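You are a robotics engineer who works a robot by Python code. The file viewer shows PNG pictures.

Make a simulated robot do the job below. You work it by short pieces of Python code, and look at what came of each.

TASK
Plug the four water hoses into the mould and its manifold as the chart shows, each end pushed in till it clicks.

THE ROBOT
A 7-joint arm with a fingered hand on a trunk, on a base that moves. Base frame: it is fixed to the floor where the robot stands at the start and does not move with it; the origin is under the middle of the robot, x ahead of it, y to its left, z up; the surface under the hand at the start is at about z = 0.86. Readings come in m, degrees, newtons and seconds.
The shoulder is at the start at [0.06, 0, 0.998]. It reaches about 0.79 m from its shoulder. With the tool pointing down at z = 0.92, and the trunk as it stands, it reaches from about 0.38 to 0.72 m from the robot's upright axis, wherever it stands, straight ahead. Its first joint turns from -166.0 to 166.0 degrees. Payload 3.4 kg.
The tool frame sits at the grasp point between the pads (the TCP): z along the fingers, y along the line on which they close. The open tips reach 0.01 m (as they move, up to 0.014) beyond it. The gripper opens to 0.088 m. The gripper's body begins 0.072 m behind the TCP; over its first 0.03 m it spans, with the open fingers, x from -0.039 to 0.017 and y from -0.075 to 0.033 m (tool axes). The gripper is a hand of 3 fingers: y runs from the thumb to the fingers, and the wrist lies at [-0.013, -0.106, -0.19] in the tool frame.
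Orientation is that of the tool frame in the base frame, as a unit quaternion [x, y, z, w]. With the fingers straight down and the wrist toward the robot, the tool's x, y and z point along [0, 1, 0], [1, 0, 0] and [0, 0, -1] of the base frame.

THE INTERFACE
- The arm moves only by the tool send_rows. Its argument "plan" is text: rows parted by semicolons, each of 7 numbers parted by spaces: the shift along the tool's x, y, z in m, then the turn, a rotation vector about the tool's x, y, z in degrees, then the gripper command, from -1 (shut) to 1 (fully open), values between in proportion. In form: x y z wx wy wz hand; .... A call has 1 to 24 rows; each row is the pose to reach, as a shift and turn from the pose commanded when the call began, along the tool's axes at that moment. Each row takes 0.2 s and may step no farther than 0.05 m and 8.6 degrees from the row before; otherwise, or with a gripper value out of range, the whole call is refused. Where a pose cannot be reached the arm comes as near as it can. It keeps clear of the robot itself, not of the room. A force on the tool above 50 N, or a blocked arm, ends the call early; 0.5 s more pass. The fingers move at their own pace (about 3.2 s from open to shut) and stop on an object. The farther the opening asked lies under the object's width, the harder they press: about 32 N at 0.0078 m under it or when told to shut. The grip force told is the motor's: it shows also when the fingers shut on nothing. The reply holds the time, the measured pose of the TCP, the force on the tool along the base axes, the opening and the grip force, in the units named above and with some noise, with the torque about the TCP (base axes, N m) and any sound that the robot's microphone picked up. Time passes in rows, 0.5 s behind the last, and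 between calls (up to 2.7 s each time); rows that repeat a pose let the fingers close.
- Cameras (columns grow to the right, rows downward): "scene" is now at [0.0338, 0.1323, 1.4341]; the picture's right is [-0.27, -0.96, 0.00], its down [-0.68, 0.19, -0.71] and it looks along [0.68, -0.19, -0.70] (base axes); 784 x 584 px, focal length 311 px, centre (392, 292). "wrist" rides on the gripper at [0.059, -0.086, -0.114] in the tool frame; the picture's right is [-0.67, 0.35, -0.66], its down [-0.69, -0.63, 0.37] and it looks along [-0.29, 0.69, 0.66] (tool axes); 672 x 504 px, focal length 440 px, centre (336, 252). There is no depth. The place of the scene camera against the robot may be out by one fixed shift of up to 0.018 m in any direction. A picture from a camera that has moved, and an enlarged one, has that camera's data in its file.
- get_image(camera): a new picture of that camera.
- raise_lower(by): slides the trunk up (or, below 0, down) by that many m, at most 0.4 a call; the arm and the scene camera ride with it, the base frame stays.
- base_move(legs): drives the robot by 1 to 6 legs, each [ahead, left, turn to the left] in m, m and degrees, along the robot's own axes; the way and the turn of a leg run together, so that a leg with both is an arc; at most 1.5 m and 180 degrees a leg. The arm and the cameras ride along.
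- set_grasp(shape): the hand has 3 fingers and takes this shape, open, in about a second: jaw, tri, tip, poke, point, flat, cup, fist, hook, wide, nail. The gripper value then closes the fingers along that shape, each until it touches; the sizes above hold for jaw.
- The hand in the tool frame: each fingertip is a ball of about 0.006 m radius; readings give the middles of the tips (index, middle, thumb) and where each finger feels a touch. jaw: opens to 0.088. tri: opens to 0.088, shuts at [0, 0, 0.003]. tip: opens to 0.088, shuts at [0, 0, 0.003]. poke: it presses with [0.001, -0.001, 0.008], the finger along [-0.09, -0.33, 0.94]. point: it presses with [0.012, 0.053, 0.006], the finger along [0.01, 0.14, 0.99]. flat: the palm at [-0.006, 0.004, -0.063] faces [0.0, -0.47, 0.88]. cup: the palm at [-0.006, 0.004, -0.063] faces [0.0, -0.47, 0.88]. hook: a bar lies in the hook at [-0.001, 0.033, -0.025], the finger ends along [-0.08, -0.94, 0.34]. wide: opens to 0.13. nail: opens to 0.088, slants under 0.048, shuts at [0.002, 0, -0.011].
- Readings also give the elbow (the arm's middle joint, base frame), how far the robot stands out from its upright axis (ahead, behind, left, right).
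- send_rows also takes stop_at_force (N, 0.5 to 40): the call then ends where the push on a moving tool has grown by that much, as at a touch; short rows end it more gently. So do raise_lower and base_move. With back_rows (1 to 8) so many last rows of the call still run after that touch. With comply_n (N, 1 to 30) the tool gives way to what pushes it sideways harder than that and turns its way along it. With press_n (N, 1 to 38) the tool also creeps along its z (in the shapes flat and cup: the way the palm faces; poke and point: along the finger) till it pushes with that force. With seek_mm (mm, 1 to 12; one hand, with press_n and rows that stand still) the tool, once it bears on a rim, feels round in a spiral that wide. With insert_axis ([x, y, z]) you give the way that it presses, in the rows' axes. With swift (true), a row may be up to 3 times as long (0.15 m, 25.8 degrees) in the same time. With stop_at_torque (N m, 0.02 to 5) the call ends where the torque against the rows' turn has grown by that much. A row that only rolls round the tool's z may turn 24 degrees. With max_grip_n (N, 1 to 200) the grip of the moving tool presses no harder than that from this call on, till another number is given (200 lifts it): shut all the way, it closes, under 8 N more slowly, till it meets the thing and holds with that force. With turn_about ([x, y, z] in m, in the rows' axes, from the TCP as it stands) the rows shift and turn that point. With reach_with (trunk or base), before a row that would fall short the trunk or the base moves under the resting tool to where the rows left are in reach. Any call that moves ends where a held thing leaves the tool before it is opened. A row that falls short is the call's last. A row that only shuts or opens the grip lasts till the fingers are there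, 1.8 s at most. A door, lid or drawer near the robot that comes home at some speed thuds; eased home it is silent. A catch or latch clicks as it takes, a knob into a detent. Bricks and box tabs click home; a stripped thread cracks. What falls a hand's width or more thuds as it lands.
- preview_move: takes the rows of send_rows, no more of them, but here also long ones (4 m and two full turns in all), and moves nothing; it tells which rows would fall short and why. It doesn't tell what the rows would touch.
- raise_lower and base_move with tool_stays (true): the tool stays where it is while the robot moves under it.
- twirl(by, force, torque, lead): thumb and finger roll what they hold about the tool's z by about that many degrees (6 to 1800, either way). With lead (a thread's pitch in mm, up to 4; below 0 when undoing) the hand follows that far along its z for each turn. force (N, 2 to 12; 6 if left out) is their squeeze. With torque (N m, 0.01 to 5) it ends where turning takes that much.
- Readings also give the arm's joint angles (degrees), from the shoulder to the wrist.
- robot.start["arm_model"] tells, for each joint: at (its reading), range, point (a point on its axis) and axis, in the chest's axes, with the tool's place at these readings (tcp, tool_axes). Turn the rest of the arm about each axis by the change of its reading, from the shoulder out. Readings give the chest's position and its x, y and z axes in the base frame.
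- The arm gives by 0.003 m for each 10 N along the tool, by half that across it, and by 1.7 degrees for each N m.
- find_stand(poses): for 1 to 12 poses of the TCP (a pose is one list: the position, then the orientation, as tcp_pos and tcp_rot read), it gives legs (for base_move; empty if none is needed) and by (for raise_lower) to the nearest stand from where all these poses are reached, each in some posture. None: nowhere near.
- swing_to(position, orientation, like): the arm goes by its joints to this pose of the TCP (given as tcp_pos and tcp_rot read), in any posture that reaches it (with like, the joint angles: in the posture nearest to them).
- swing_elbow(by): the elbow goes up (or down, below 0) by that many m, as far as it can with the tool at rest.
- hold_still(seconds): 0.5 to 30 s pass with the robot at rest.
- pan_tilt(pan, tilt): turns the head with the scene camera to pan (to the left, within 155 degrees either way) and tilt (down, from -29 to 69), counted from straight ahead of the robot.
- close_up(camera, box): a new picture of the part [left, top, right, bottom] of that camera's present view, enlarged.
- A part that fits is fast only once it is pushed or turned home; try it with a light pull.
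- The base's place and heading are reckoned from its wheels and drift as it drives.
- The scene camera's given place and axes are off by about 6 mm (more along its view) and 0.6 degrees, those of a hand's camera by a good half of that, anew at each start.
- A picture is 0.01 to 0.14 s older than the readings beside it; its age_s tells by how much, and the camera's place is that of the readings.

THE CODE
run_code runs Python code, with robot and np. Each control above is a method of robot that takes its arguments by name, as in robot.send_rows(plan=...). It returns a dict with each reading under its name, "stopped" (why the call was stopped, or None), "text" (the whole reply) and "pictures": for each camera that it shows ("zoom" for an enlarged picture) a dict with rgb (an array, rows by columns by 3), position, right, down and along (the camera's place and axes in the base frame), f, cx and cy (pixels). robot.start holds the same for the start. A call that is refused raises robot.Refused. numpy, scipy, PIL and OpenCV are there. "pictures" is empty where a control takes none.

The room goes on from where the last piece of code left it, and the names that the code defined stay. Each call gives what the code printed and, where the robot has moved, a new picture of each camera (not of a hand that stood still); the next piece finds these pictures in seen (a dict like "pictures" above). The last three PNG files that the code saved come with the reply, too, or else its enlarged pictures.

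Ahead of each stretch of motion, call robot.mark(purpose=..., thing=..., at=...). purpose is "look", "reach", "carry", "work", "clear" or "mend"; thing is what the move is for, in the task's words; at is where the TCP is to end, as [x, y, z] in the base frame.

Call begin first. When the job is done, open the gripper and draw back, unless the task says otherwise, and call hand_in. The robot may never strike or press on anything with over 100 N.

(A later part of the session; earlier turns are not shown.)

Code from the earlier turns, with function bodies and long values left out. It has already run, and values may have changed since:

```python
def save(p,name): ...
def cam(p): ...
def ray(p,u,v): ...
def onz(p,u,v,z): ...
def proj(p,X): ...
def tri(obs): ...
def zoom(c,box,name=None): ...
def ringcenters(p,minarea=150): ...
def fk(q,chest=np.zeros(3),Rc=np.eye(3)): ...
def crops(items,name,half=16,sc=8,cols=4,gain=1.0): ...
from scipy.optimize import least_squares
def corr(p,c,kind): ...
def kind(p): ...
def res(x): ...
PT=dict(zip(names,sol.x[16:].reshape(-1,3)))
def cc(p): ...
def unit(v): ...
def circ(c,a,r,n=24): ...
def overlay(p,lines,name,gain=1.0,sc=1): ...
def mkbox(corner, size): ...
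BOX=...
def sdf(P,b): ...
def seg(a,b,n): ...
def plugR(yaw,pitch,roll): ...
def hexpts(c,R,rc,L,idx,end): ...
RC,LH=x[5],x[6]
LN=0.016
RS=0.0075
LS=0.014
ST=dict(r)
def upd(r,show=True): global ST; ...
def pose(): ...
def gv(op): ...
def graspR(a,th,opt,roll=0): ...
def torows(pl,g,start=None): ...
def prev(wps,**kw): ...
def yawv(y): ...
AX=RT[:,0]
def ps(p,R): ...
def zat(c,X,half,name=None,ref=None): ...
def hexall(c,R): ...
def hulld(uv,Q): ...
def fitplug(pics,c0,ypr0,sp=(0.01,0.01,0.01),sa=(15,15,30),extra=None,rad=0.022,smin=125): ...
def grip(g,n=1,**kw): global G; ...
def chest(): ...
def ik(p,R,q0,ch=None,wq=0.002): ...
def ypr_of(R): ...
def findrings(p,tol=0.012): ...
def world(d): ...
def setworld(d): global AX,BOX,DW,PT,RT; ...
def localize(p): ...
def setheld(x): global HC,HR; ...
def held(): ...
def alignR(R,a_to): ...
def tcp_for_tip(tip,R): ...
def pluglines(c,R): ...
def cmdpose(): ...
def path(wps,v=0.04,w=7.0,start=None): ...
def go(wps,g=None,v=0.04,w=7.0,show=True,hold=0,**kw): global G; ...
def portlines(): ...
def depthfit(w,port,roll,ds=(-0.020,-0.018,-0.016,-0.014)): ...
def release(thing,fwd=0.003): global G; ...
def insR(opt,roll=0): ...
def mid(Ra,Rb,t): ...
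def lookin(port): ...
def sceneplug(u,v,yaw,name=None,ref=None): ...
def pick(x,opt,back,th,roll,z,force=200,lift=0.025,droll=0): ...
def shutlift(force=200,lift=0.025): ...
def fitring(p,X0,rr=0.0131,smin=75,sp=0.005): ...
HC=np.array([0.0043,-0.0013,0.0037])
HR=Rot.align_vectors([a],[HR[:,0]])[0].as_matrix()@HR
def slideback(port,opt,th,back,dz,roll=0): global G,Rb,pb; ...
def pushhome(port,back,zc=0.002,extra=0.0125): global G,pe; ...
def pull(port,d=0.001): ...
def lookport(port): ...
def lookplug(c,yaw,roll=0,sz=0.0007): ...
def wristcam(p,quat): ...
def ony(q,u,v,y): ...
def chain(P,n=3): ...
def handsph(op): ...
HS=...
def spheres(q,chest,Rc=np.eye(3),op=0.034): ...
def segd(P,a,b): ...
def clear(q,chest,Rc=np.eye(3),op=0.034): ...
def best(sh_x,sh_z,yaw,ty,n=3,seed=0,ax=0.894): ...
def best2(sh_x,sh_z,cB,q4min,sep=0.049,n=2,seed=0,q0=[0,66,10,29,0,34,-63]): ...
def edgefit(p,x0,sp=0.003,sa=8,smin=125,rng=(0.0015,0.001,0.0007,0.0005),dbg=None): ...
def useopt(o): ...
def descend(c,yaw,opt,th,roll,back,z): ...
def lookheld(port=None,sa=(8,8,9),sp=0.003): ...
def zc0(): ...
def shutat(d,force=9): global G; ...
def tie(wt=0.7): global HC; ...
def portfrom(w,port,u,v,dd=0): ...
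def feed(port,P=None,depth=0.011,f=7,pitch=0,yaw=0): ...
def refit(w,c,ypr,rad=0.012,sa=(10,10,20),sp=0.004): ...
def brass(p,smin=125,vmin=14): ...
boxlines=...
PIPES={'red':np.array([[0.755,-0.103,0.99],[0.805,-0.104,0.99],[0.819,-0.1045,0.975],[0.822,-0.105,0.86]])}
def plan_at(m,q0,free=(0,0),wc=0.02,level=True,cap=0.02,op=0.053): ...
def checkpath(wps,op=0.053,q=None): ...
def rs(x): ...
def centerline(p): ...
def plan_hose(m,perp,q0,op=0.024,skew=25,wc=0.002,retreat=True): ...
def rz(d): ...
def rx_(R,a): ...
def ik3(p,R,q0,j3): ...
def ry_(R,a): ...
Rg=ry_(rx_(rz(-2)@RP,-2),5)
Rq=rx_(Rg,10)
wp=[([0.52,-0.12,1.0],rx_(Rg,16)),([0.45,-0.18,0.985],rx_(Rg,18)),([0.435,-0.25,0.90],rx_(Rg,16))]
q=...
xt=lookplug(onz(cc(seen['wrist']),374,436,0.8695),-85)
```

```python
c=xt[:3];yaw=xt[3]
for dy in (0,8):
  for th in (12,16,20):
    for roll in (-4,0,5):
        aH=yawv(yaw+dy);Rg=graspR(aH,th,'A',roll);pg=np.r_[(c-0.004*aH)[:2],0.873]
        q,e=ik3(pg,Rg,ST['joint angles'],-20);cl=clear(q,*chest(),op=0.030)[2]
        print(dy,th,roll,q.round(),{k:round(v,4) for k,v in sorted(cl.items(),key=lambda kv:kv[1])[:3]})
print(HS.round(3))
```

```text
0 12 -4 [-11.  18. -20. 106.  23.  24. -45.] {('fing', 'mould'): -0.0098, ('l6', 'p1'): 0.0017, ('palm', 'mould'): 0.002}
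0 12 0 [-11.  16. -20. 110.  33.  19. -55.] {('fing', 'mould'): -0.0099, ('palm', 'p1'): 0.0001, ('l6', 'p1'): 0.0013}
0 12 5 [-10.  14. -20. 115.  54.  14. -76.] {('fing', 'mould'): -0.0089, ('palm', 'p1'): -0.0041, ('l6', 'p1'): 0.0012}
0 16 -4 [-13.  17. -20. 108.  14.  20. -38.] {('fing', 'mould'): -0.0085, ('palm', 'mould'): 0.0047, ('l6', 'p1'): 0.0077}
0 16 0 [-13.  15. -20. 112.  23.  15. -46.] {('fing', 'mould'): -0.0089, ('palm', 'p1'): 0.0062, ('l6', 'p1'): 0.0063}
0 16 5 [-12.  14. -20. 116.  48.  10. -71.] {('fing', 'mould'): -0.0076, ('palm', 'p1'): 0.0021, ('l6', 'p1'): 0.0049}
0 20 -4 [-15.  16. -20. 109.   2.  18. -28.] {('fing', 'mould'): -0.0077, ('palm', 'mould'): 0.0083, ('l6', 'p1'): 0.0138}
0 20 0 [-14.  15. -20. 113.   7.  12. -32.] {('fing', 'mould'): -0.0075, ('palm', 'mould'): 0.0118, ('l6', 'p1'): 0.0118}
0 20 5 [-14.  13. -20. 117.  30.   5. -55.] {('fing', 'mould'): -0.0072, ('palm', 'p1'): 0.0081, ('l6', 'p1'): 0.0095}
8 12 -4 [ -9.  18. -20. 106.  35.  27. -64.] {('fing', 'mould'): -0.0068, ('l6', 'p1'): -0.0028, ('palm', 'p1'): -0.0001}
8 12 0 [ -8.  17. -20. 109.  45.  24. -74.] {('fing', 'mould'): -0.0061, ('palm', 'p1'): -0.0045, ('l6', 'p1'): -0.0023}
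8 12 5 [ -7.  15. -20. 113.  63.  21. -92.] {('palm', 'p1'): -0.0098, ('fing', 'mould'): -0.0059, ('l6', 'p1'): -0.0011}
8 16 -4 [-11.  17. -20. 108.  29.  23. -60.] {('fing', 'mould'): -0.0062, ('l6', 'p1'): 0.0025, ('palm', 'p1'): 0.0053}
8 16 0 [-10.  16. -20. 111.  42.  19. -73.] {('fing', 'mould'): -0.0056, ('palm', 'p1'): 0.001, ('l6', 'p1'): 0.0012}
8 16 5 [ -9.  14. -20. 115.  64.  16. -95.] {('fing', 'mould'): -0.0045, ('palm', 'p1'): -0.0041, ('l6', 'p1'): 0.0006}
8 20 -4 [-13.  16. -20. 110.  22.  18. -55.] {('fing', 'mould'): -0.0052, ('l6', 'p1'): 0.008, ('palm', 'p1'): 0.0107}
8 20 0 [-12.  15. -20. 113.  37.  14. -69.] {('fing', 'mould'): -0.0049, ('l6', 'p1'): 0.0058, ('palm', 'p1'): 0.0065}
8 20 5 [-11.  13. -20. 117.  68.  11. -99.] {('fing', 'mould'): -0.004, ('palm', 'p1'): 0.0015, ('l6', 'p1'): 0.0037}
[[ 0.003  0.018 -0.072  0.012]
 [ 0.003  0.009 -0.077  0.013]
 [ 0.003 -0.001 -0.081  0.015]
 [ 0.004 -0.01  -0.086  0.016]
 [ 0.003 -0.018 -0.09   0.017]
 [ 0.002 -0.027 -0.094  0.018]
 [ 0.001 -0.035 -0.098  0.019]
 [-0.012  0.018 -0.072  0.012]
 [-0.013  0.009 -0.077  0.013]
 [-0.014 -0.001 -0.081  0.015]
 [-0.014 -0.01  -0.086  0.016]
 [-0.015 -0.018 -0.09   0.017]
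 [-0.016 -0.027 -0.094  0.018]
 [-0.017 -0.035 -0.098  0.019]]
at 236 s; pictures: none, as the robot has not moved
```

```python
for back in (0.021,0.026,0.035):
  for dy,th,roll in ((0,14,0),(8,14,0),(8,18,0)):
        aH=yawv(yaw+dy);Rg=graspR(aH,th,'A',roll);pg=np.r_[(c-back*yawv(yaw))[:2],0.873]
        q,e=ik3(pg,Rg,ST['joint angles'],-20);cl=clear(q,*chest(),op=0.028)[2]
        print(back,dy,th,roll,q.round(),{k:round(v,4) for k,v in sorted(cl.items(),key=lambda kv:kv[1])[:3]})
print(BOX)
print([onz(cc(seen['scene']),u,v,0.86).round(3) for u,v in ((77,582),(100,450),(185,582))])
w=seen['wrist'];overlay(w,boxlines('man')+boxlines('mould')+[np.array(PIPES['p4'])],'a.png',1.2,sc=1.6)
```

```text
0.021 0 14 0 [-14.  14. -20. 113.  23.  16. -44.] {('fing', 'mould'): 0.0054, ('l6', 'p1'): 0.0165, ('palm', 'p1'): 0.0183}
0.021 8 14 0 [-12.  15. -20. 112.  41.  20. -69.] {('fing', 'mould'): 0.0095, ('l6', 'p1'): 0.0101, ('palm', 'p1'): 0.0136}
0.021 8 18 0 [-14.  14. -20. 114.  35.  15. -65.] {('fing', 'mould'): 0.0101, ('l6', 'p1'): 0.0161, ('palm', 'p1'): 0.0193}
0.026 0 14 0 [-15.  14. -20. 113.  21.  15. -42.] {('fing', 'mould'): 0.0104, ('l6', 'p1'): 0.0207, ('palm', 'p1'): 0.0228}
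0.026 8 14 0 [-12.  14. -20. 112.  40.  19. -68.] {('l6', 'p1'): 0.0141, ('fing', 'mould'): 0.0142, ('palm', 'p1'): 0.0181}
0.026 8 18 0 [-14.  13. -20. 114.  33.  15. -63.] {('fing', 'mould'): 0.0148, ('l6', 'p1'): 0.0203, ('palm', 'p1'): 0.0238}
0.035 0 14 0 [-16.  13. -20. 114.  17.  15. -37.] {('fing', 'mould'): 0.0191, ('l6', 'p1'): 0.0284, ('palm', 'p1'): 0.0309}
0.035 8 14 0 [-14.  14. -20. 113.  38.  18. -65.] {('l6', 'p1'): 0.0217, ('fing', 'mould'): 0.0227, ('palm', 'p1'): 0.0262}
0.035 8 18 0 [-16.  13. -20. 115.  30.  14. -59.] {('fing', 'mould'): 0.023, ('l6', 'p1'): 0.028, ('fing', 'man'): 0.0296}
{'man': (array([ 0.7221, -0.0826,  0.951 ]), array([0.034, 0.044, 0.092])), 'mould': (array([ 0.7567, -0.355 ,  0.9505]), array([0.075 , 0.1395, 0.0915])), 'wall': (array([ 1.0434, -0.506 ,  1.    ]), array([0.1, 1. , 1. ])), 'chart': (array([ 0.7261, -0.6751,  1.029 ]), array([0.06, 0.16, 0.17]))}
[array([0.324, 0.29 , 0.86 ]), array([0.498, 0.29 , 0.86 ]), array([0.264, 0.166, 0.86 ])]
at 236 s; pictures: a.png
```

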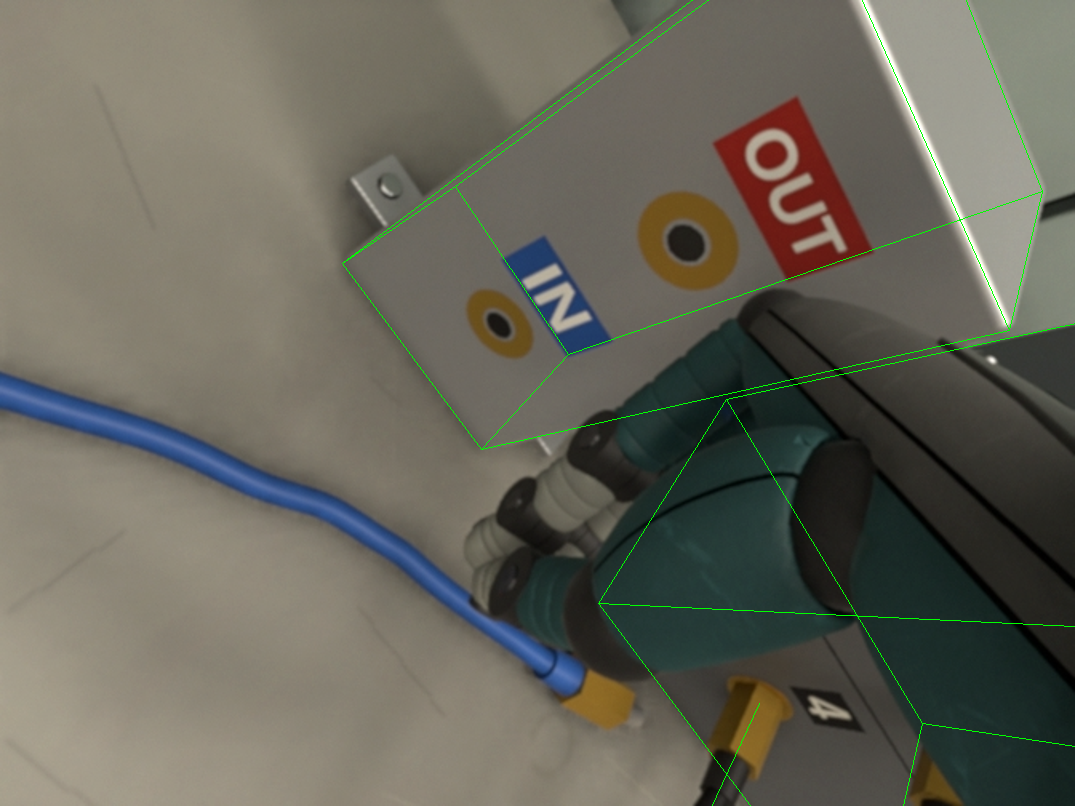

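```python
Rg=graspR(yawv(yaw+6),15,'A',-2);pg=np.r_[(c-0.026*yawv(yaw))[:2],0.8735]
wp=[(pg+[-0.004,0.02,0.045],Rg),(pg+[0,0.003,0.018],Rg),(pg,Rg)]
cl=checkpath(wp,op=0.028)
if cl>0.008:
    robot.mark(purpose='mend',thing='blue hose',at=pg.tolist())
    r=go(wp,v=0.018,w=5,g=gv(0.027))
```

```text
worst (0.0087, ('fing', 'man'), array([ 0.629, -0.149,  0.946])) end q [-13.  15. -19. 111.  27.  19. -54.]
time: 238.5 | tcp_pos: [0.6443, -0.2, 0.8728] | tcp_rot: [0.552, 0.824, -0.087, 0.098] | force: [0.1, -0.1, 0.1] | wrist_torque: [0.0, -0.01, 0.02] | gripper_width: 0.0284 | grip_force: 0.2 | fingertips: [[0.0058, 0.0203, 0.0028], [-0.0093, 0.0198, 0.0026], [-0.0006, -0.0202, 0.0017]] | joint angles: [-12.5, 14.9, -18.5, 111.1, 26.5, 19.0, -53.6] | elbow: [0.2718, -0.1672, 1.2134] | joints allow a turn about the tool's z of: [170.0, -130.0] | robot x, y, heading: [0.1105, -0.1735, 0.1] | chest position: [0.1088, -0.175, 0.9704]
at 239 s; pictures: scene, wrist
```

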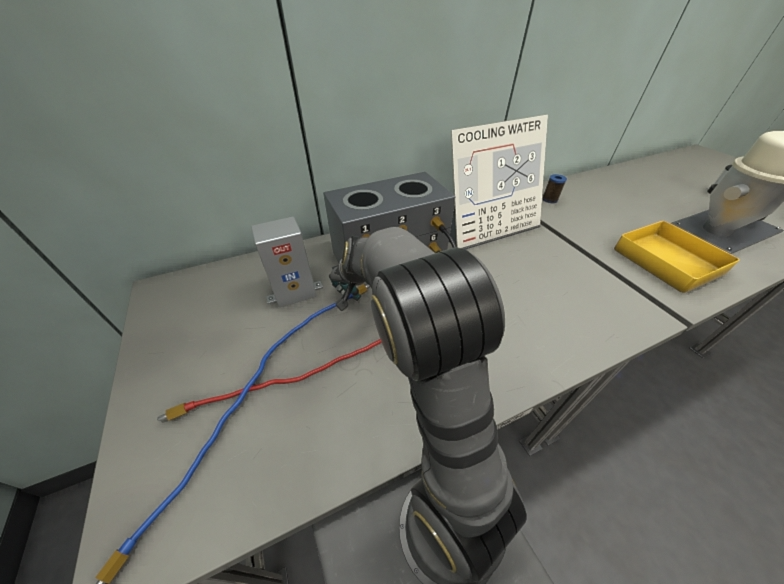

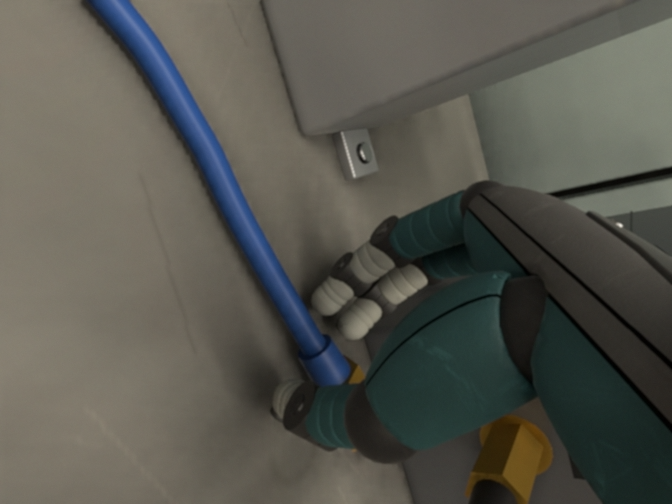

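```python
st=cmdpose();G=-1
upd(robot.send_rows(plan=torows([(st[0],st[1])]*1,G,st),max_grip_n=8))
Rg2=graspR(yawv(yaw+6),17,'A',-2)
r=go([(st[0]+[-0.029,0.003,0.001],Rg2)],v=0.008,max_grip_n=8)
st=cmdpose();G=gv(0.031)
upd(robot.send_rows(plan=torows([(st[0],st[1])]*1,G,st)))
c2=st[0]+0.026*yawv(yaw);c2[2]=0.8695
xt=lookplug(c2,yaw)
```

```text
time: 240.5 | tcp_pos: [0.6442, -0.1999, 0.873] | tcp_rot: [0.552, 0.824, -0.087, 0.098] | force: [-0.2, 0.2, 1.0] | mean force: [0.1, 0.16, 0.43] | wrist_torque: [0.04, 0.03, -0.03] | gripper_width: 0.0057 | grip_force: 8.3 | fingertips: [[0.0047, 0.0033, 0.0035], [-0.009, 0.0087, 0.0033], [-0.0005, -0.0158, 0.0035]] | touch: [[0.0015, 0.0028, 0.0049], [-0.0125, 0.0074, 0.0074], [-0.001, -0.0101, 0.0036]] | joint angles: [-12.6, 14.9, -18.5, 111.1, 26.5, 19.0, -53.5] | elbow: [0.2718, -0.1672, 1.2134] | joints allow a turn about the tool's z of: [170.0, -130.0] | robot x, y, heading: [0.1105, -0.1735, 0.1] | chest position: [0.1088, -0.1749, 0.9704]
time: 242.3 | tcp_pos: [0.6127, -0.196, 0.8732] | tcp_rot: [0.551, 0.821, -0.097, 0.112] | force: [-0.9, 0.7, -0.7] | wrist_torque: [0.05, 0.01, -0.03] | gripper_width: 0.0054 | grip_force: 8.1 | fingertips: [[0.0047, 0.0033, 0.0035], [-0.0095, 0.0084, 0.0037], [-0.0002, -0.0138, 0.0027]] | touch: [[0.0001, 0.0017, 0.0051], [-0.0131, 0.0062, 0.0092], [-0.0012, -0.0096, 0.0041]] | joint angles: [-17.4, 8.4, -21.7, 119.4, 19.3, 15.3, -48.0] | elbow: [0.239, -0.1658, 1.2241] | joints allow a turn about the tool's z of: [0.0, -160.0] | robot x, y, heading: [0.1105, -0.1735, 0.1] | chest position: [0.1088, -0.175, 0.9704]
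time: 244.0 | tcp_pos: [0.6127, -0.1961, 0.8733] | tcp_rot: [0.551, 0.821, -0.097, 0.112] | force: [-0.3, 0.0, 0.3] | mean force: [0.25, -0.02, 0.14] | wrist_torque: [-0.02, 0.01, 0.02] | gripper_width: 0.0326 | grip_force: 0.1 | fingertips: [[0.0048, 0.0215, 0.0033], [-0.0096, 0.0203, 0.0025], [0.0, -0.0227, 0.0027]] | joint angles: [-17.4, 8.4, -21.7, 119.4, 19.3, 15.3, -48.0] | elbow: [0.239, -0.1658, 1.2241] | joints allow a turn about the tool's z of: [0.0, -160.0] | robot x, y, heading: [0.1105, -0.1735, 0.1] | chest position: [0.1087, -0.175, 0.9704]
edges 33 inliers 30 sd [0.3 0.2 0.2 0.6 0.2 1.2]
edges 32 inliers 28 sd [0.8 0.6 0.6 0.7 0.6 0.9]
plug on table [  0.6223  -0.2269   0.8691 -70.6927  -0.3535  -0.0443]
at 244 s; pictures: scene, wrist, a.png
```

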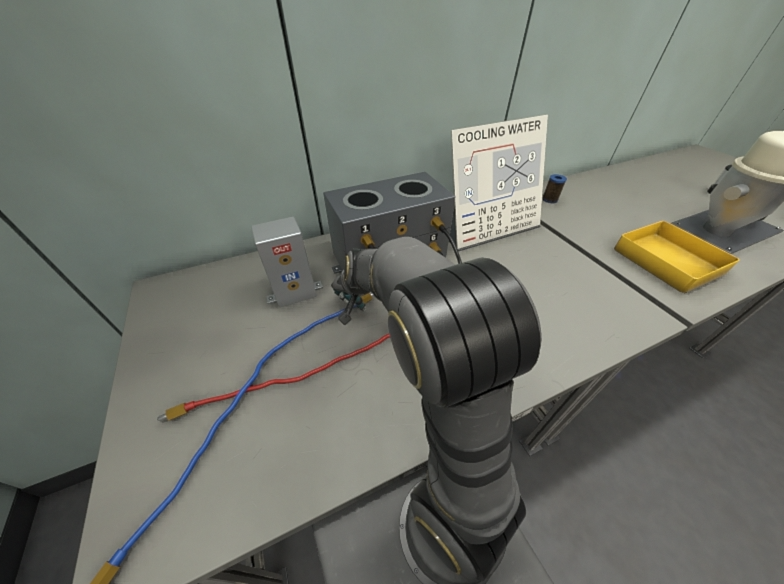

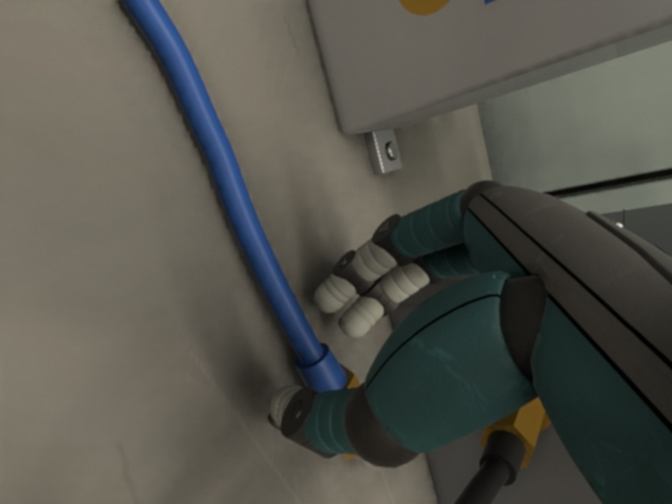

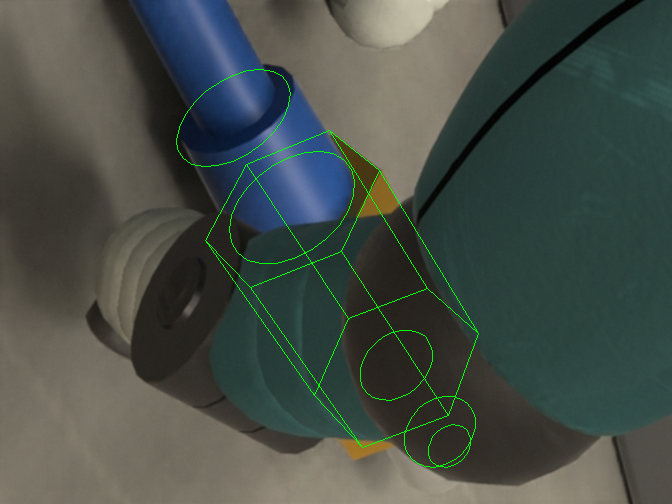

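```python
wz=zat('wrist',c2,100)
print(LH,LS,LN,RC,RS)
def res(x):
    R=plugR(x[2],0,0);cq=np.r_[x[:2],0.8695];a=R[:,0]
    B=hexpts(cq,R,RC,LH,range(6),-1);F=hexpts(cq,R,RC,LH,range(6),1)
    pb=np.array([proj(cc(wz),b) for b in B]);pf=np.array([proj(cc(wz),b) for b in F])
    out=[np.array(proj(cc(wz),cq-a*(LH/2+LS)))-[238,110]]
    for t,PP in (([330,130],pb),([380,172],pb),([355,459],pf)):
        d=PP-t;out.append(d[np.argmin(np.linalg.norm(d,axis=1))])
    return np.concatenate(out)
sol=least_squares(res,[0.622,-0.227,-73],x_scale=[0.001,0.001,1]);print(sol.x,sol.fun.round(1))
c=np.r_[sol.x[:2],0.8695];yaw=sol.x[2]
overlay(wz,pluglines(c,plugR(yaw,0,0)),'a.png',1.4)
for dy,th,roll in ((0,15,-2),(0,18,-2),(0,21,-2),(6,18,-2)):
    aH=yawv(yaw+dy);Rg=graspR(aH,th,'A',roll);pg=np.r_[(c-0.004*aH)[:2],0.873]
    q,e=ik3(pg,Rg,ST['joint angles'],-20);cl=clear(q,*chest(),op=0.032)[2]
    print(dy,th,roll,q.round(),{k:round(v,4) for k,v in sorted(cl.items(),key=lambda kv:kv[1])[:4]})
zoom('scene',[310,220,410,330],'b.png');
```

```text
0.027902634878128 0.014 0.016 0.010462881517122038 0.0075
[  0.6212  -0.2268 -74.1226] [-2.4 -0.8  1.9  3.6  0.7 -1.1 -0.1 -1.4]
0 15 -2 [-12.  10. -20. 117.  18.  16. -43.] {('palm', 'p1'): 0.0043, ('fing', 'p1'): 0.0093, ('fing', 'mould'): 0.014, ('l6', 'p1'): 0.02}
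0 18 -2 [-14.  10. -20. 118.   7.  14. -33.] {('palm', 'p1'): 0.0085, ('fing', 'p1'): 0.0117, ('fing', 'mould'): 0.0147, ('l6', 'p1'): 0.0223}
0 21 -2 [-16.   9. -20. 119.  -7.  12. -20.] {('palm', 'p1'): 0.0126, ('fing', 'p1'): 0.0142, ('fing', 'mould'): 0.0155, ('fing', 'p4'): 0.0233}
6 18 -2 [-12.  10. -20. 118.  26.  15. -58.] {('palm', 'p1'): 0.0055, ('fing', 'p1'): 0.0081, ('fing', 'mould'): 0.0177, ('fing', 'p4'): 0.0195}
at 244 s; pictures: a.png, b.png
```

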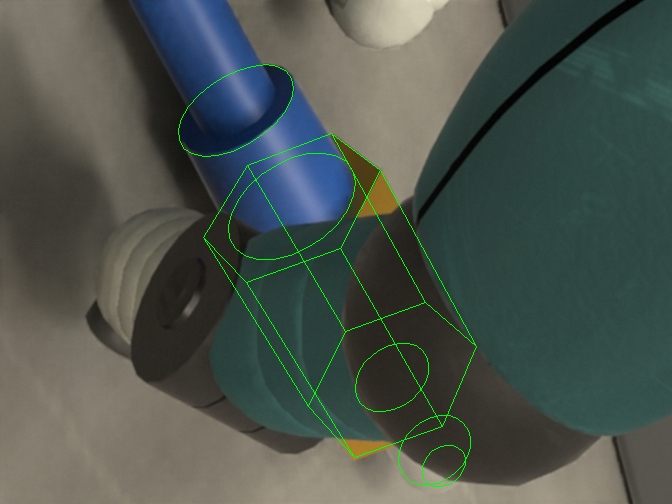

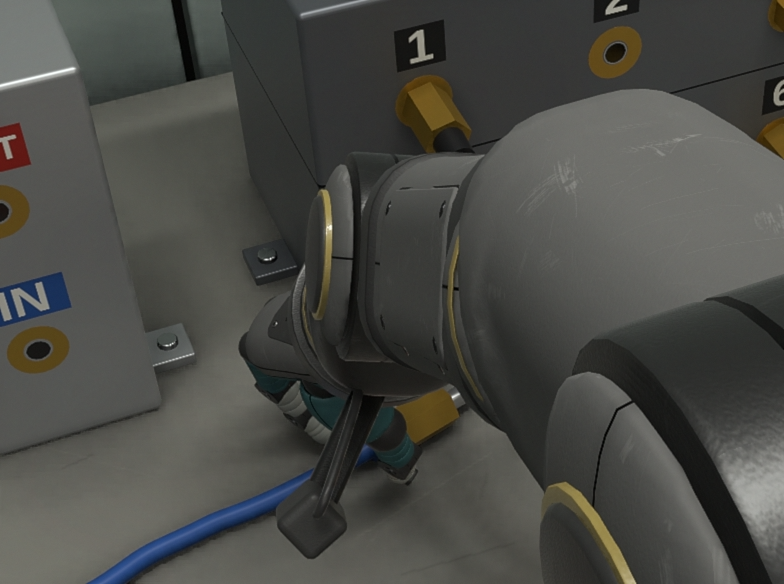

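```python
useopt('A'); print({k:v.round(4) for k,v in PT.items()}); print(list(PIPES))
def addpipes():
    for k,pts in (('3',[[0,0,0],[-0.05,0,-0.002],[-0.09,0.005,-0.025],[-0.13,0.03,-0.075]]),('6',[[0,0,0],[-0.05,0,-0.002],[-0.11,0.015,-0.02]]),('1',[[0,0,0],[-0.05,0.002,-0.002],[-0.09,0.002,-0.025],[-0.13,-0.02,-0.075]]),('4',[[0,0,0],[-0.05,0.002,-0.002],[-0.12,0,-0.025]])):
        PIPES['p'+k]=PT[k]+np.array(pts)
addpipes()
for th in (10,13,16,20):
  for roll in (0,-6,-12,-18):
    Ri=graspR(AX,th,'A',roll);pi_=PT['5']-(0.014+0.009+0.004)*AX-0.003*Ri[:,2]
    q,e=ik3(pi_,Ri,[30,40,0,70,40,70,-130],0);cl=clear(q,*chest(),op=0.028)[2]
    print(th,roll,q.round(),round(e,4),{k:round(v,4) for k,v in sorted(cl.items(),key=lambda kv:kv[1])[:3]})
```

```text
{'IN': array([ 0.6878, -0.081 ,  0.9154]), 'OUT': array([ 0.6878, -0.081 ,  0.9906]), '4': array([ 0.6839, -0.2615,  0.915 ]), '5': array([ 0.6818, -0.3516,  0.9149]), '6': array([ 0.6797, -0.4419,  0.9149]), '1': array([ 0.6839, -0.2615,  0.9902]), '3': array([ 0.6798, -0.4419,  0.9901]), 'mbl': array([ 0.6867, -0.2141,  0.8588]), 'mbr': array([ 0.6794, -0.4919,  0.8587]), 'mtl': array([ 0.6867, -0.2144,  1.0409]), 'Mbl': array([ 0.6901, -0.0381,  0.8588]), 'Mbr': array([ 0.6878, -0.1258,  0.8592]), 'Mtr': array([ 0.6877, -0.1256,  1.0424]), 'Mtr_back': array([ 0.7543, -0.1272,  1.0425]), 'b1': array([ 0.5674, -0.3246,  0.8706]), 'r1': array([ 0.5163, -0.416 ,  0.8686]), '2': array([ 0.6818, -0.3517,  0.9902]), 'mtl_back': array([ 0.834 , -0.217 ,  1.0408]), 'mtr': array([ 0.6794, -0.492 ,  1.0412]), 'tFL': array([0.265 , 0.2976, 0.8588]), 'tFLb': array([0.2648, 0.2981, 0.8356]), 'tBL': array([0.9411, 0.2801, 0.8589]), 'floor': array([0.9777, 1.0291, 0.    ]), 'deck': array([0.1761, 0.182 , 0.8259]), 'index': array([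 0.3322, -0.2115,  1.283 ]), 'thumb': array([ 0.2337, -0.2169,  1.2835]), 'middle': array([ 0.3337, -0.2251,  1.2819])}
['red', 'p1', 'p4']
10 0 [  31.   53.    0.   42.   36.   96. -123.] 0.0 {('l6', 'mould'): 0.0043, ('palm', 'mould'): 0.0084, ('fing', 'mould'): 0.0106}
10 -6 [  29.   49.    0.   48.   31.   92. -123.] 0.0 {('l6', 'mould'): 0.0043, ('palm', 'mould'): 0.0084, ('fing', 'mould'): 0.0106}
10 -12 [  27.   45.    0.   52.   26.   87. -123.] 0.0 {('l6', 'mould'): 0.0043, ('palm', 'mould'): 0.0084, ('fing', 'mould'): 0.0106}
10 -18 [  25.   42.   -0.   57.   21.   82. -121.] 0.0 {('l6', 'mould'): 0.0044, ('palm', 'mould'): 0.0084, ('fing', 'mould'): 0.0106}
13 0 [  32.   49.    0.   49.   38.   92. -127.] 0.0 {('l6', 'mould'): 0.0104, ('fing', 'mould'): 0.0107, ('palm', 'mould'): 0.0137}
13 -6 [  30.   45.    0.   53.   33.   88. -127.] 0.0 {('l6', 'mould'): 0.0104, ('fing', 'mould'): 0.0107, ('palm', 'mould'): 0.0137}
13 -12 [  28.   42.   -0.   57.   28.   83. -126.] 0.0 {('l6', 'mould'): 0.0104, ('fing', 'mould'): 0.0107, ('palm', 'mould'): 0.0137}
13 -18 [  25.   39.   -0.   61.   23.   79. -125.] 0.0 {('l6', 'mould'): 0.0105, ('fing', 'mould'): 0.0107, ('palm', 'mould'): 0.0137}
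16 0 [  32.   46.    0.   54.   39.   89. -130.] 0.0 {('fing', 'mould'): 0.0109, ('l6', 'mould'): 0.0165, ('palm', 'mould'): 0.0191}
16 -6 [  30.   43.    0.   58.   34.   84. -130.] 0.0 {('fing', 'mould'): 0.0109, ('l6', 'mould'): 0.0165, ('palm', 'mould'): 0.0191}
16 -12 [  28.   39.   -0.   62.   29.   80. -129.] 0.0 {('fing', 'mould'): 0.0109, ('l6', 'mould'): 0.0165, ('palm', 'mould'): 0.0191}
16 -18 [  26.   37.   -0.   66.   24.   75. -128.] 0.0 {('fing', 'mould'): 0.0109, ('l6', 'mould'): 0.0166, ('palm', 'mould'): 0.0191}
20 0 [  33.   43.    0.   60.   41.   85. -135.] 0.0 {('fing', 'mould'): 0.0111, ('l6', 'p3'): 0.0212, ('l6', 'mould'): 0.0246}
20 -6 [  31.   39.    0.   64.   37.   80. -135.] 0.0 {('fing', 'mould'): 0.0111, ('l6', 'mould'): 0.0246, ('palm', 'mould'): 0.0262}
20 -12 [  29.   36.    0.   67.   32.   76. -134.] 0.0 {('fing', 'mould'): 0.0111, ('l6', 'mould'): 0.0247, ('palm', 'mould'): 0.0262}
20 -18 [  27.   34.   -0.   71.   27.   71. -133.] 0.0 {('fing', 'mould'): 0.0111, ('l6', 'mould'): 0.0248, ('palm', 'mould'): 0.0262}
at 244 s; pictures: none, as the robot has not moved
```

```python
aH=yawv(yaw+2);Rg=graspR(aH,15,'A',-3);pg=np.r_[(c-0.004*aH)[:2]+0.0005*Rg[:2,1],0.8728]
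cl=checkpath([(pg,Rg)],op=0.032)
robot.mark(purpose='reach',thing='blue hose end',at=pg.tolist())
r=go([(pg,Rg)],v=0.008,w=4)
r=shutat(np.array([0,0,0.0]),9)
wz=zat('wrist',c,100);overlay(wz,pluglines(c,plugR(yaw,0,0)),'a.png',1.4)
```

```text
worst (0.0099, ('palm', 'p1'), array([ 0.62 , -0.223,  0.873])) end q [-14.  11. -22. 116.  22.  18. -49.]
time: 245.4 | tcp_pos: [0.6207, -0.224, 0.8725] | tcp_rot: [0.582, 0.802, -0.1, 0.09] | force: [-0.1, 0.4, 0.8] | wrist_torque: [0.03, 0.03, -0.01] | gripper_width: 0.0323 | grip_force: 0.1 | fingertips: [[0.0048, 0.0215, 0.0033], [-0.0096, 0.0203, 0.0025], [0.0001, -0.0221, 0.0012]] | joint angles: [-14.0, 10.9, -22.4, 116.0, 21.6, 18.4, -48.4] | elbow: [0.252, -0.1691, 1.2201] | joints allow a turn about the tool's z of: [0.0, -160.0] | robot x, y, heading: [0.1105, -0.1735, 0.1] | chest position: [0.1088, -0.175, 0.9704]
time: 247.8 | tcp_pos: [0.6204, -0.2237, 0.8727] | tcp_rot: [0.581, 0.802, -0.1, 0.091] | force: [-0.7, 0.4, 0.2] | mean force: [-0.16, 0.18, 0.37] | wrist_torque: [-0.02, 0.01, 0.02] | gripper_width: 0.0173 | grip_force: 8.9 | fingertips: [[0.0057, 0.0143, 0.0035], [-0.0097, 0.0117, 0.0021], [-0.0001, -0.0142, 0.0021]] | touch: [[0.0053, 0.0108, 0.0025], [-0.0089, 0.0079, 0.0049], [0.0001, -0.0092, 0.0033]] | joint angles: [-14.1, 10.9, -22.5, 116.1, 21.4, 18.3, -48.2] | elbow: [0.2526, -0.1682, 1.2233] | joints allow a turn about the tool's z of: [0.0, -160.0] | robot x, y, heading: [0.1105, -0.1735, 0.1] | chest position: [0.1087, -0.175, 0.9704]
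at 248 s; pictures: scene, wrist, a.png
```

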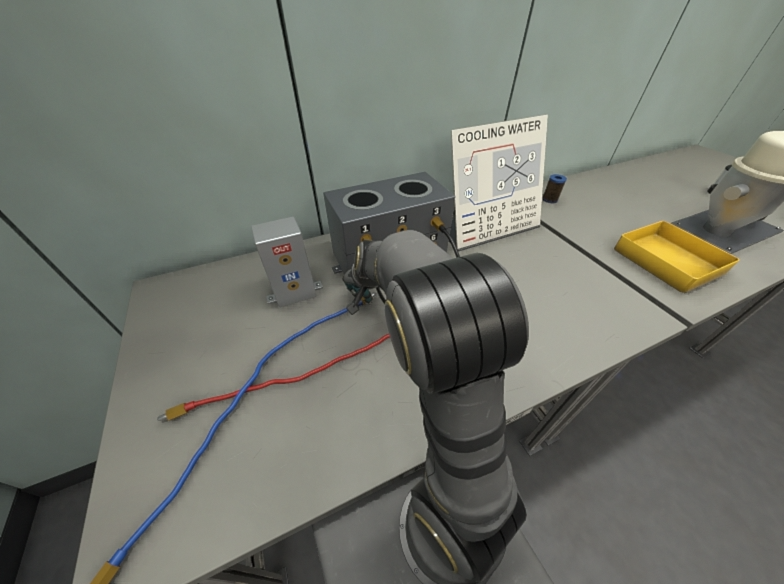

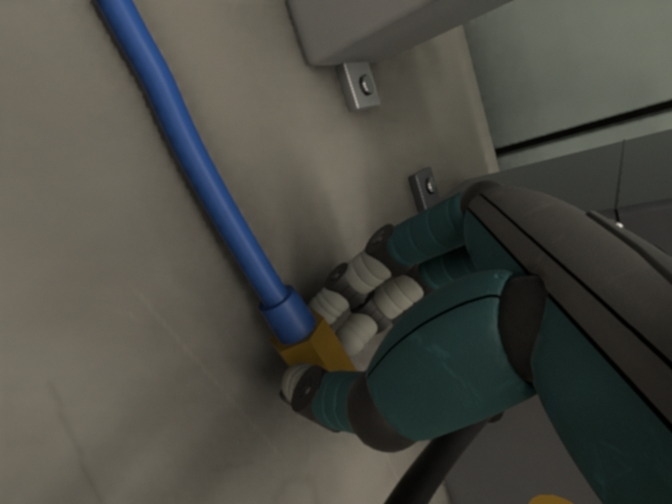

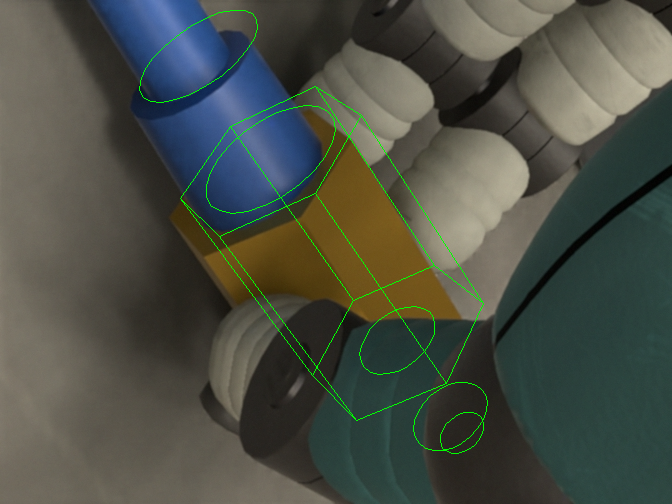

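```python
x=refit(wz,c,[yaw,0,0],sa=(5,3,6),sp=0.002);print(x);setheld(x);print(HC,zc0())
robot.mark(purpose='carry',thing='blue hose end to port 5',at=(PT['5']-0.05*AX).tolist())
r=go([(pg+[-0.001,0.005,0.012],Rg),(pg+[-0.003,0.018,0.03],Rg),(pg+[-0.005,0.022,0.06],Rg)],v=0.013,max_grip_n=8)
w10,s10=lookheld(sa=(10,15,15))
```

```text
edges 84 inliers 83 sd [0.3 0.1 0.3 0.3 0.3 0.2]
[  0.6182  -0.2281   0.8694 -76.3663   0.086    1.5012]
[-0.0025 -0.0032  0.0042] 0.003564435126554087
time: 249.8 | tcp_pos: [0.6152, -0.2003, 0.9336] | tcp_rot: [0.581, 0.802, -0.1, 0.091] | force: [-0.8, 0.7, -0.2] | wrist_torque: [-0.02, -0.01, -0.01] | gripper_width: 0.0158 | grip_force: 8.1 | fingertips: [[0.0057, 0.0143, 0.0035], [-0.0095, 0.0108, 0.0023], [-0.0002, -0.013, 0.0021]] | touch: [[0.0049, 0.01, 0.0027], [-0.0099, 0.0081, 0.0055], [-0.0001, -0.0093, 0.0034]] | joint angles: [-22.4, 3.8, -26.4, 112.1, 4.8, 27.8, -30.3] | elbow: [0.2219, -0.1707, 1.2325] | joints allow a turn about the tool's z of: [0.0, -120.0] | robot x, y, heading: [0.1105, -0.1735, 0.1] | chest position: [0.1088, -0.175, 0.9704]
edges 86 inliers 86 sd [0.2 0.1 0.2 0.3 0.3 0.2]
plug [  0.6155  -0.2054   0.9268 -74.6025  -0.5523   9.5775] in tool [-0.003  -0.0009  0.0079] [-0.9609 -0.0403  0.274 ] z at x=0: 0.0071
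at 250 s; pictures: scene, wrist, a.png, b.png
```

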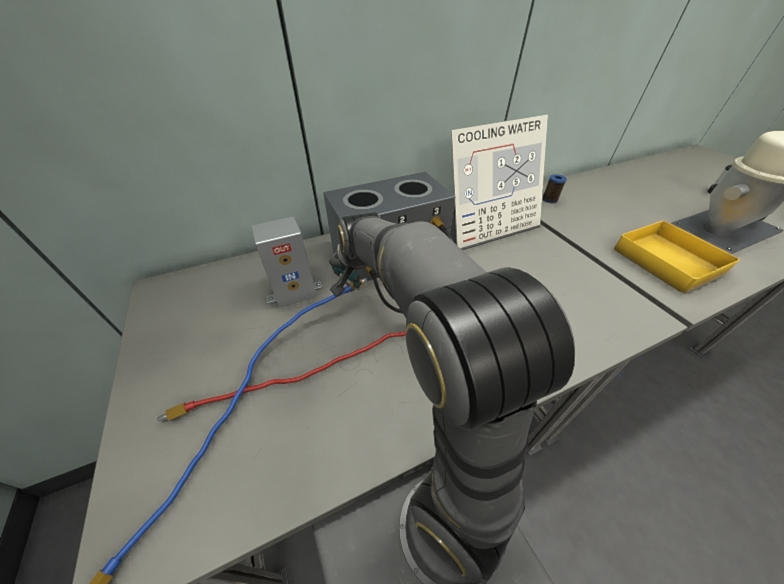

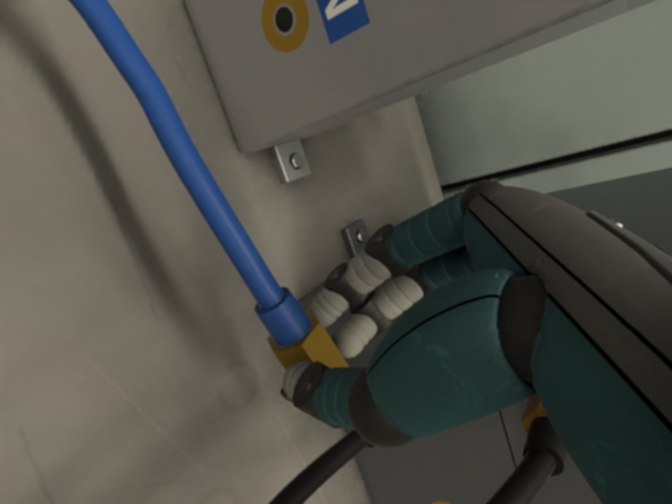

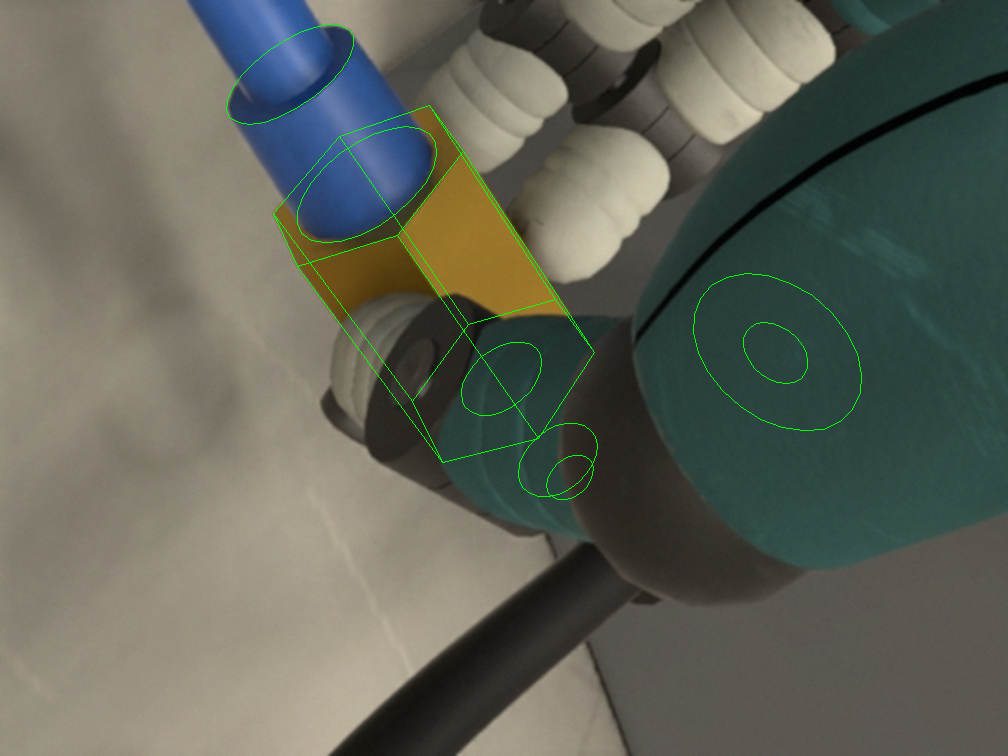

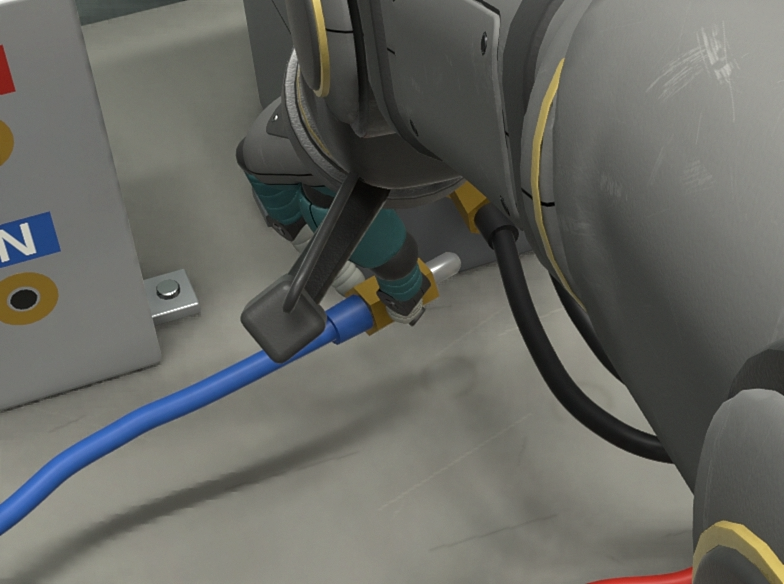

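```python
tie()
wa=zoom('wrist',[230,270,410,405],'a.png')
r=upd(robot.hold_still(seconds=1.0))
wb=zoom('wrist',[230,270,410,405],'b.png')
import cv2
ga,gb=[cv2.cvtColor(w_['rgb'],cv2.COLOR_RGB2GRAY) for w_ in (wa,wb)]
fl=cv2.calcOpticalFlowFarneback(ga,gb,None,0.5,3,31,3,7,1.5,0)
for u,v in ((110,140),(215,75),(170,300),(290,265),(340,200)): print(u,v,fl[v-5:v+5,u-5:u+5].mean((0,1)).round(1))
```

```text
tied by -0.2 mm [-0.0029 -0.001   0.0078] z at x=0: 0.0070
time: 250.8 | tcp_pos: [0.6149, -0.2005, 0.9341] | tcp_rot: [0.581, 0.802, -0.1, 0.091] | force: [-0.2, -0.3, -0.6] | mean force: [0.4, 0.02, -0.6] | wrist_torque: [-0.01, -0.01, -0.02] | gripper_width: 0.0158 | grip_force: 8.4 | fingertips: [[0.0057, 0.0143, 0.0035], [-0.0095, 0.0108, 0.0023], [-0.0002, -0.013, 0.0021]] | touch: [[0.0053, 0.0101, 0.0038], [-0.01, 0.008, 0.0057], [-0.0007, -0.0084, 0.0024]] | joint angles: [-22.4, 3.7, -26.5, 112.1, 4.7, 27.9, -30.3] | elbow: [0.2225, -0.1705, 1.2294] | robot x, y, heading: [0.1105, -0.1735, 0.1] | chest position: [0.1088, -0.175, 0.9704]
110 140 [ 0.4 -0.5]
215 75 [0.1 0.1]
170 300 [0. 0.]
290 265 [0. 0.]
340 200 [-0. -0.]
at 251 s; pictures: scene, wrist, a.png, b.png
```

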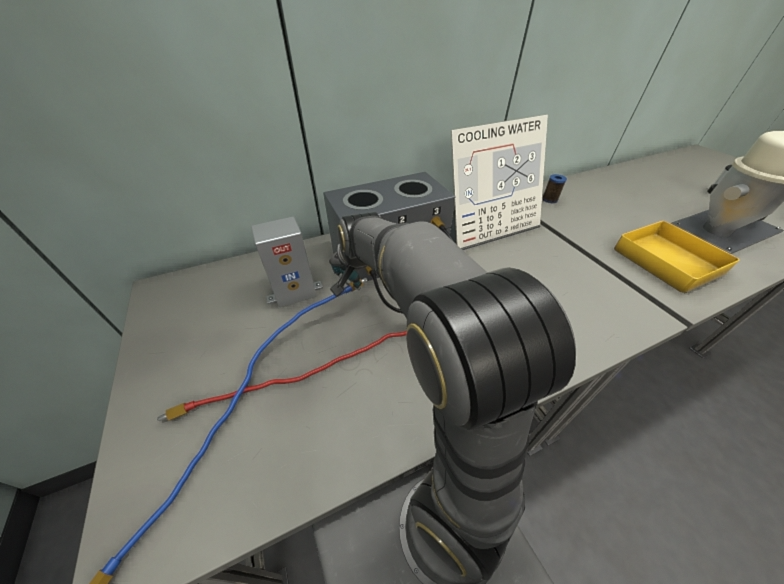

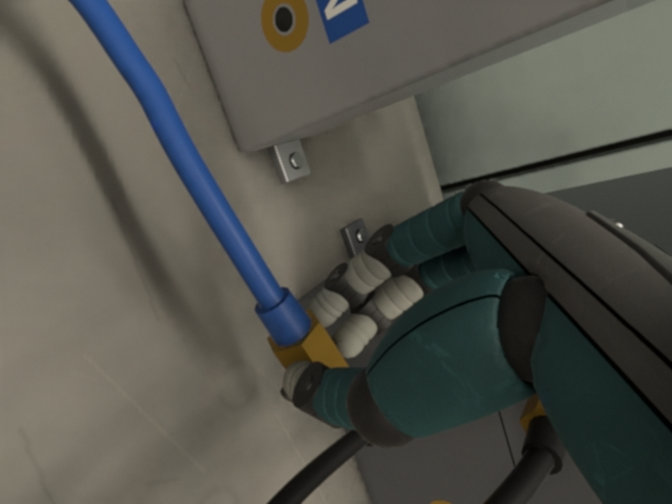

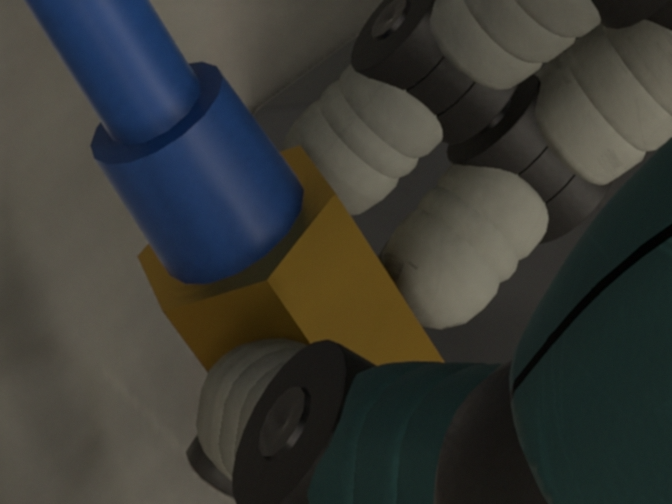

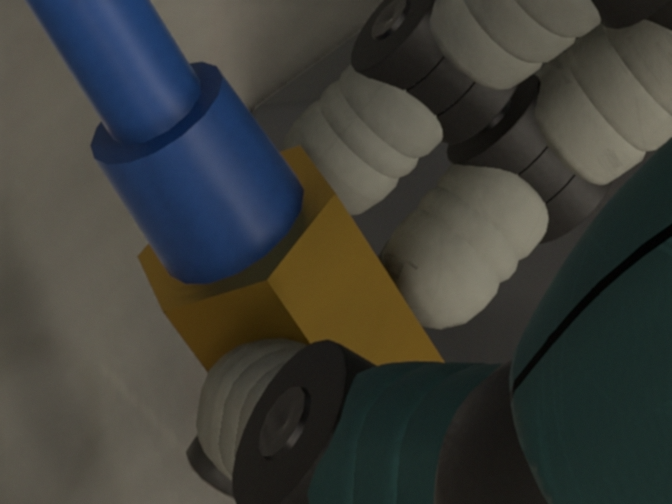

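```python
Ri=insR('A',-5);pi_=tcp_for_tip(PT['5']-0.018*AX,Ri);print(pi_)
Rm=lambda y: graspR(yawv(y),15.5,'A',-4)
wp=[([0.603,-0.203,0.985],Rm(-64)),([0.588,-0.265,1.008],Rm(-48)),([0.592,-0.335,0.965],Rm(-22)),(pi_+[-0.015,0.002,0.008],Rm(-5)),(pi_,Ri)]
checkpath(wp,op=0.018);prev(wp)
q=np.array(ST['joint angles'])
for i,(p,R) in enumerate(path(wp,v=0.01,w=3)):
    q,e=ik(p,R,q,wq=0.004)
    tip=p+R@(HC+HR[:,0]*(LH/2+LN));L=PIPES['p1']
    if i%3==0: print(p.round(2),q.round(),round(e,4),round(min(segd(tip[None],L[j],L[j+1])[0] for j in range(3)),3))
```

```text
[ 0.6289 -0.349   0.9215]
worst (0.0153, ('fing', 'p1'), array([ 0.589, -0.251,  1.007])) end q [  14.   41.  -31.   65.   53.   92. -142.]
13 rows: every row is in reach
fingertips at the last pose, as now bent (base frame): [[0.626, -0.335, 0.914], [0.64, -0.338, 0.919], [0.631, -0.362, 0.919]]
[ 0.61 -0.2   0.94] [-23.   3. -26. 112.   4.  29. -31.] 0.0 0.048
[ 0.61 -0.2   0.97] [-22.  -1. -27. 109.   7.  36. -38.] 0.0 0.027
[ 0.6  -0.21  0.99] [-21.  -3. -28. 107.  12.  41. -49.] 0.0 0.021
[ 0.59 -0.24  1.  ] [-19.  -2. -33. 105.  22.  47. -67.] 0.0 0.022
[ 0.59 -0.27  1.01] [-15.   2. -37. 100.  32.  55. -85.] 0.0 0.044
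[ 0.59 -0.3   1.  ] [  -8.    9.  -39.   96.   41.   65. -103.] 0.0 0.064
[ 0.59 -0.32  0.98] [  -0.   17.  -39.   91.   48.   73. -118.] 0.0 0.085
[ 0.59 -0.34  0.96] [   5.   24.  -37.   86.   51.   80. -128.] 0.0 0.096
[ 0.61 -0.34  0.94] [  10.   31.  -34.   79.   52.   86. -136.] 0.0 0.106
[ 0.62 -0.35  0.92] [  13.   39.  -31.   68.   53.   91. -141.] 0.0 0.116
at 251 s; pictures: scene, wrist
```

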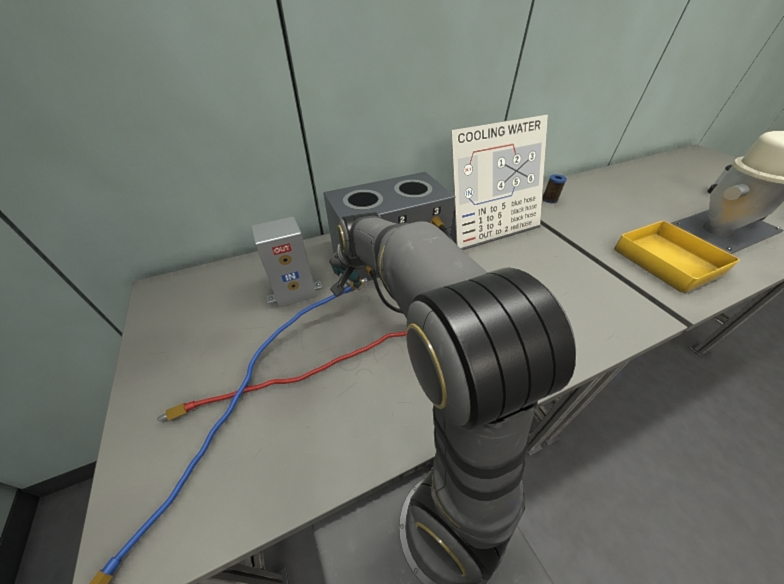

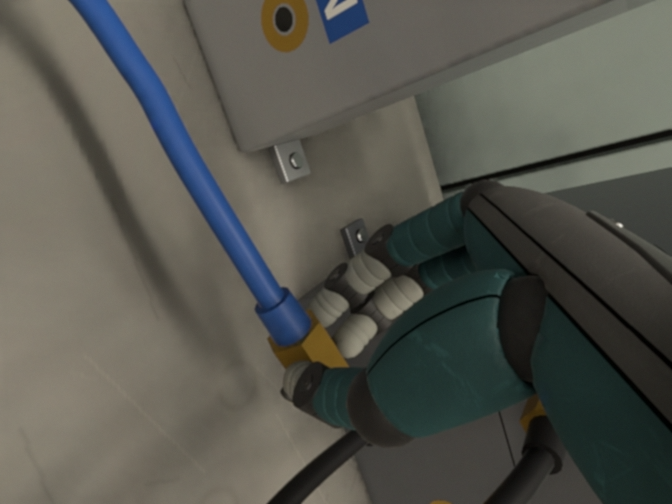

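```python
r=go(wp,v=0.022,w=5,max_grip_n=8)
w10,s10=lookheld('5',sa=(15,15,20));tie()
```

```text
time: 252.8 | tcp_pos: [0.588, -0.2778, 1.0061] | tcp_rot: [0.365, 0.92, -0.082, 0.115] | force: [0.3, -0.2, -0.8] | wrist_torque: [-0.01, 0.01, 0.02] | gripper_width: 0.0021 | grip_force: 0.1 | fingertips: [[0.0051, 0.007, 0.0033], [-0.0092, 0.0047, 0.0035], [-0.0001, -0.0077, 0.0021]] | joint angles: [-12.5, 3.0, -37.3, 99.5, 34.2, 57.5, -89.8] | elbow: [0.2139, -0.1851, 1.2298] | joints allow a turn about the tool's z of: [40.0, -90.0] | robot x, y, heading: [0.1105, -0.1735, 0.1] | chest position: [0.1087, -0.1751, 0.9704] | stopped in row 8: the held thing left the tool; the commanded pose is now the measured one
STOPPED stopped in row 8: the held thing left the tool; the commanded pose is now the measured one
Traceback (most recent call last):
  File "code130", line 2, in <module>
    w10,s10=lookheld('5',sa=(15,15,20));tie()
            ~~~~~~~~^^^^^^^^^^^^^^^^^^^
  File "code70", line 6, in lookheld
    x=fitplug([w],c,ypr_of(Rp),sp=(sp,)*3,sa=sa,rad=0.016,smin=SM);x=edgefit(w,x,smin=SM);setheld(x)
  File "code18", line 14, in fitplug
    Q=np.vstack([c[:,0] for c in cs if cv2.contourArea(c)>(0.003*sc)**2 and np.linalg.norm(c[:,0].mean(0)-uv)<rad*sc])+0.5
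      ~~~~~~~~~^^^^^^^^^^^^^^^^^^^^^^^^^^^^^^^^^^^^^^^^^^^^^^^^^^^^^^^^^^^^^^^^^^^^^^^^^^^^^^^^^^^^^^^^^^^^^^^^^^^^^^^
ValueError: need at least one array to concatenate
at 253 s; pictures: scene, wrist, 870_zoom.png
```

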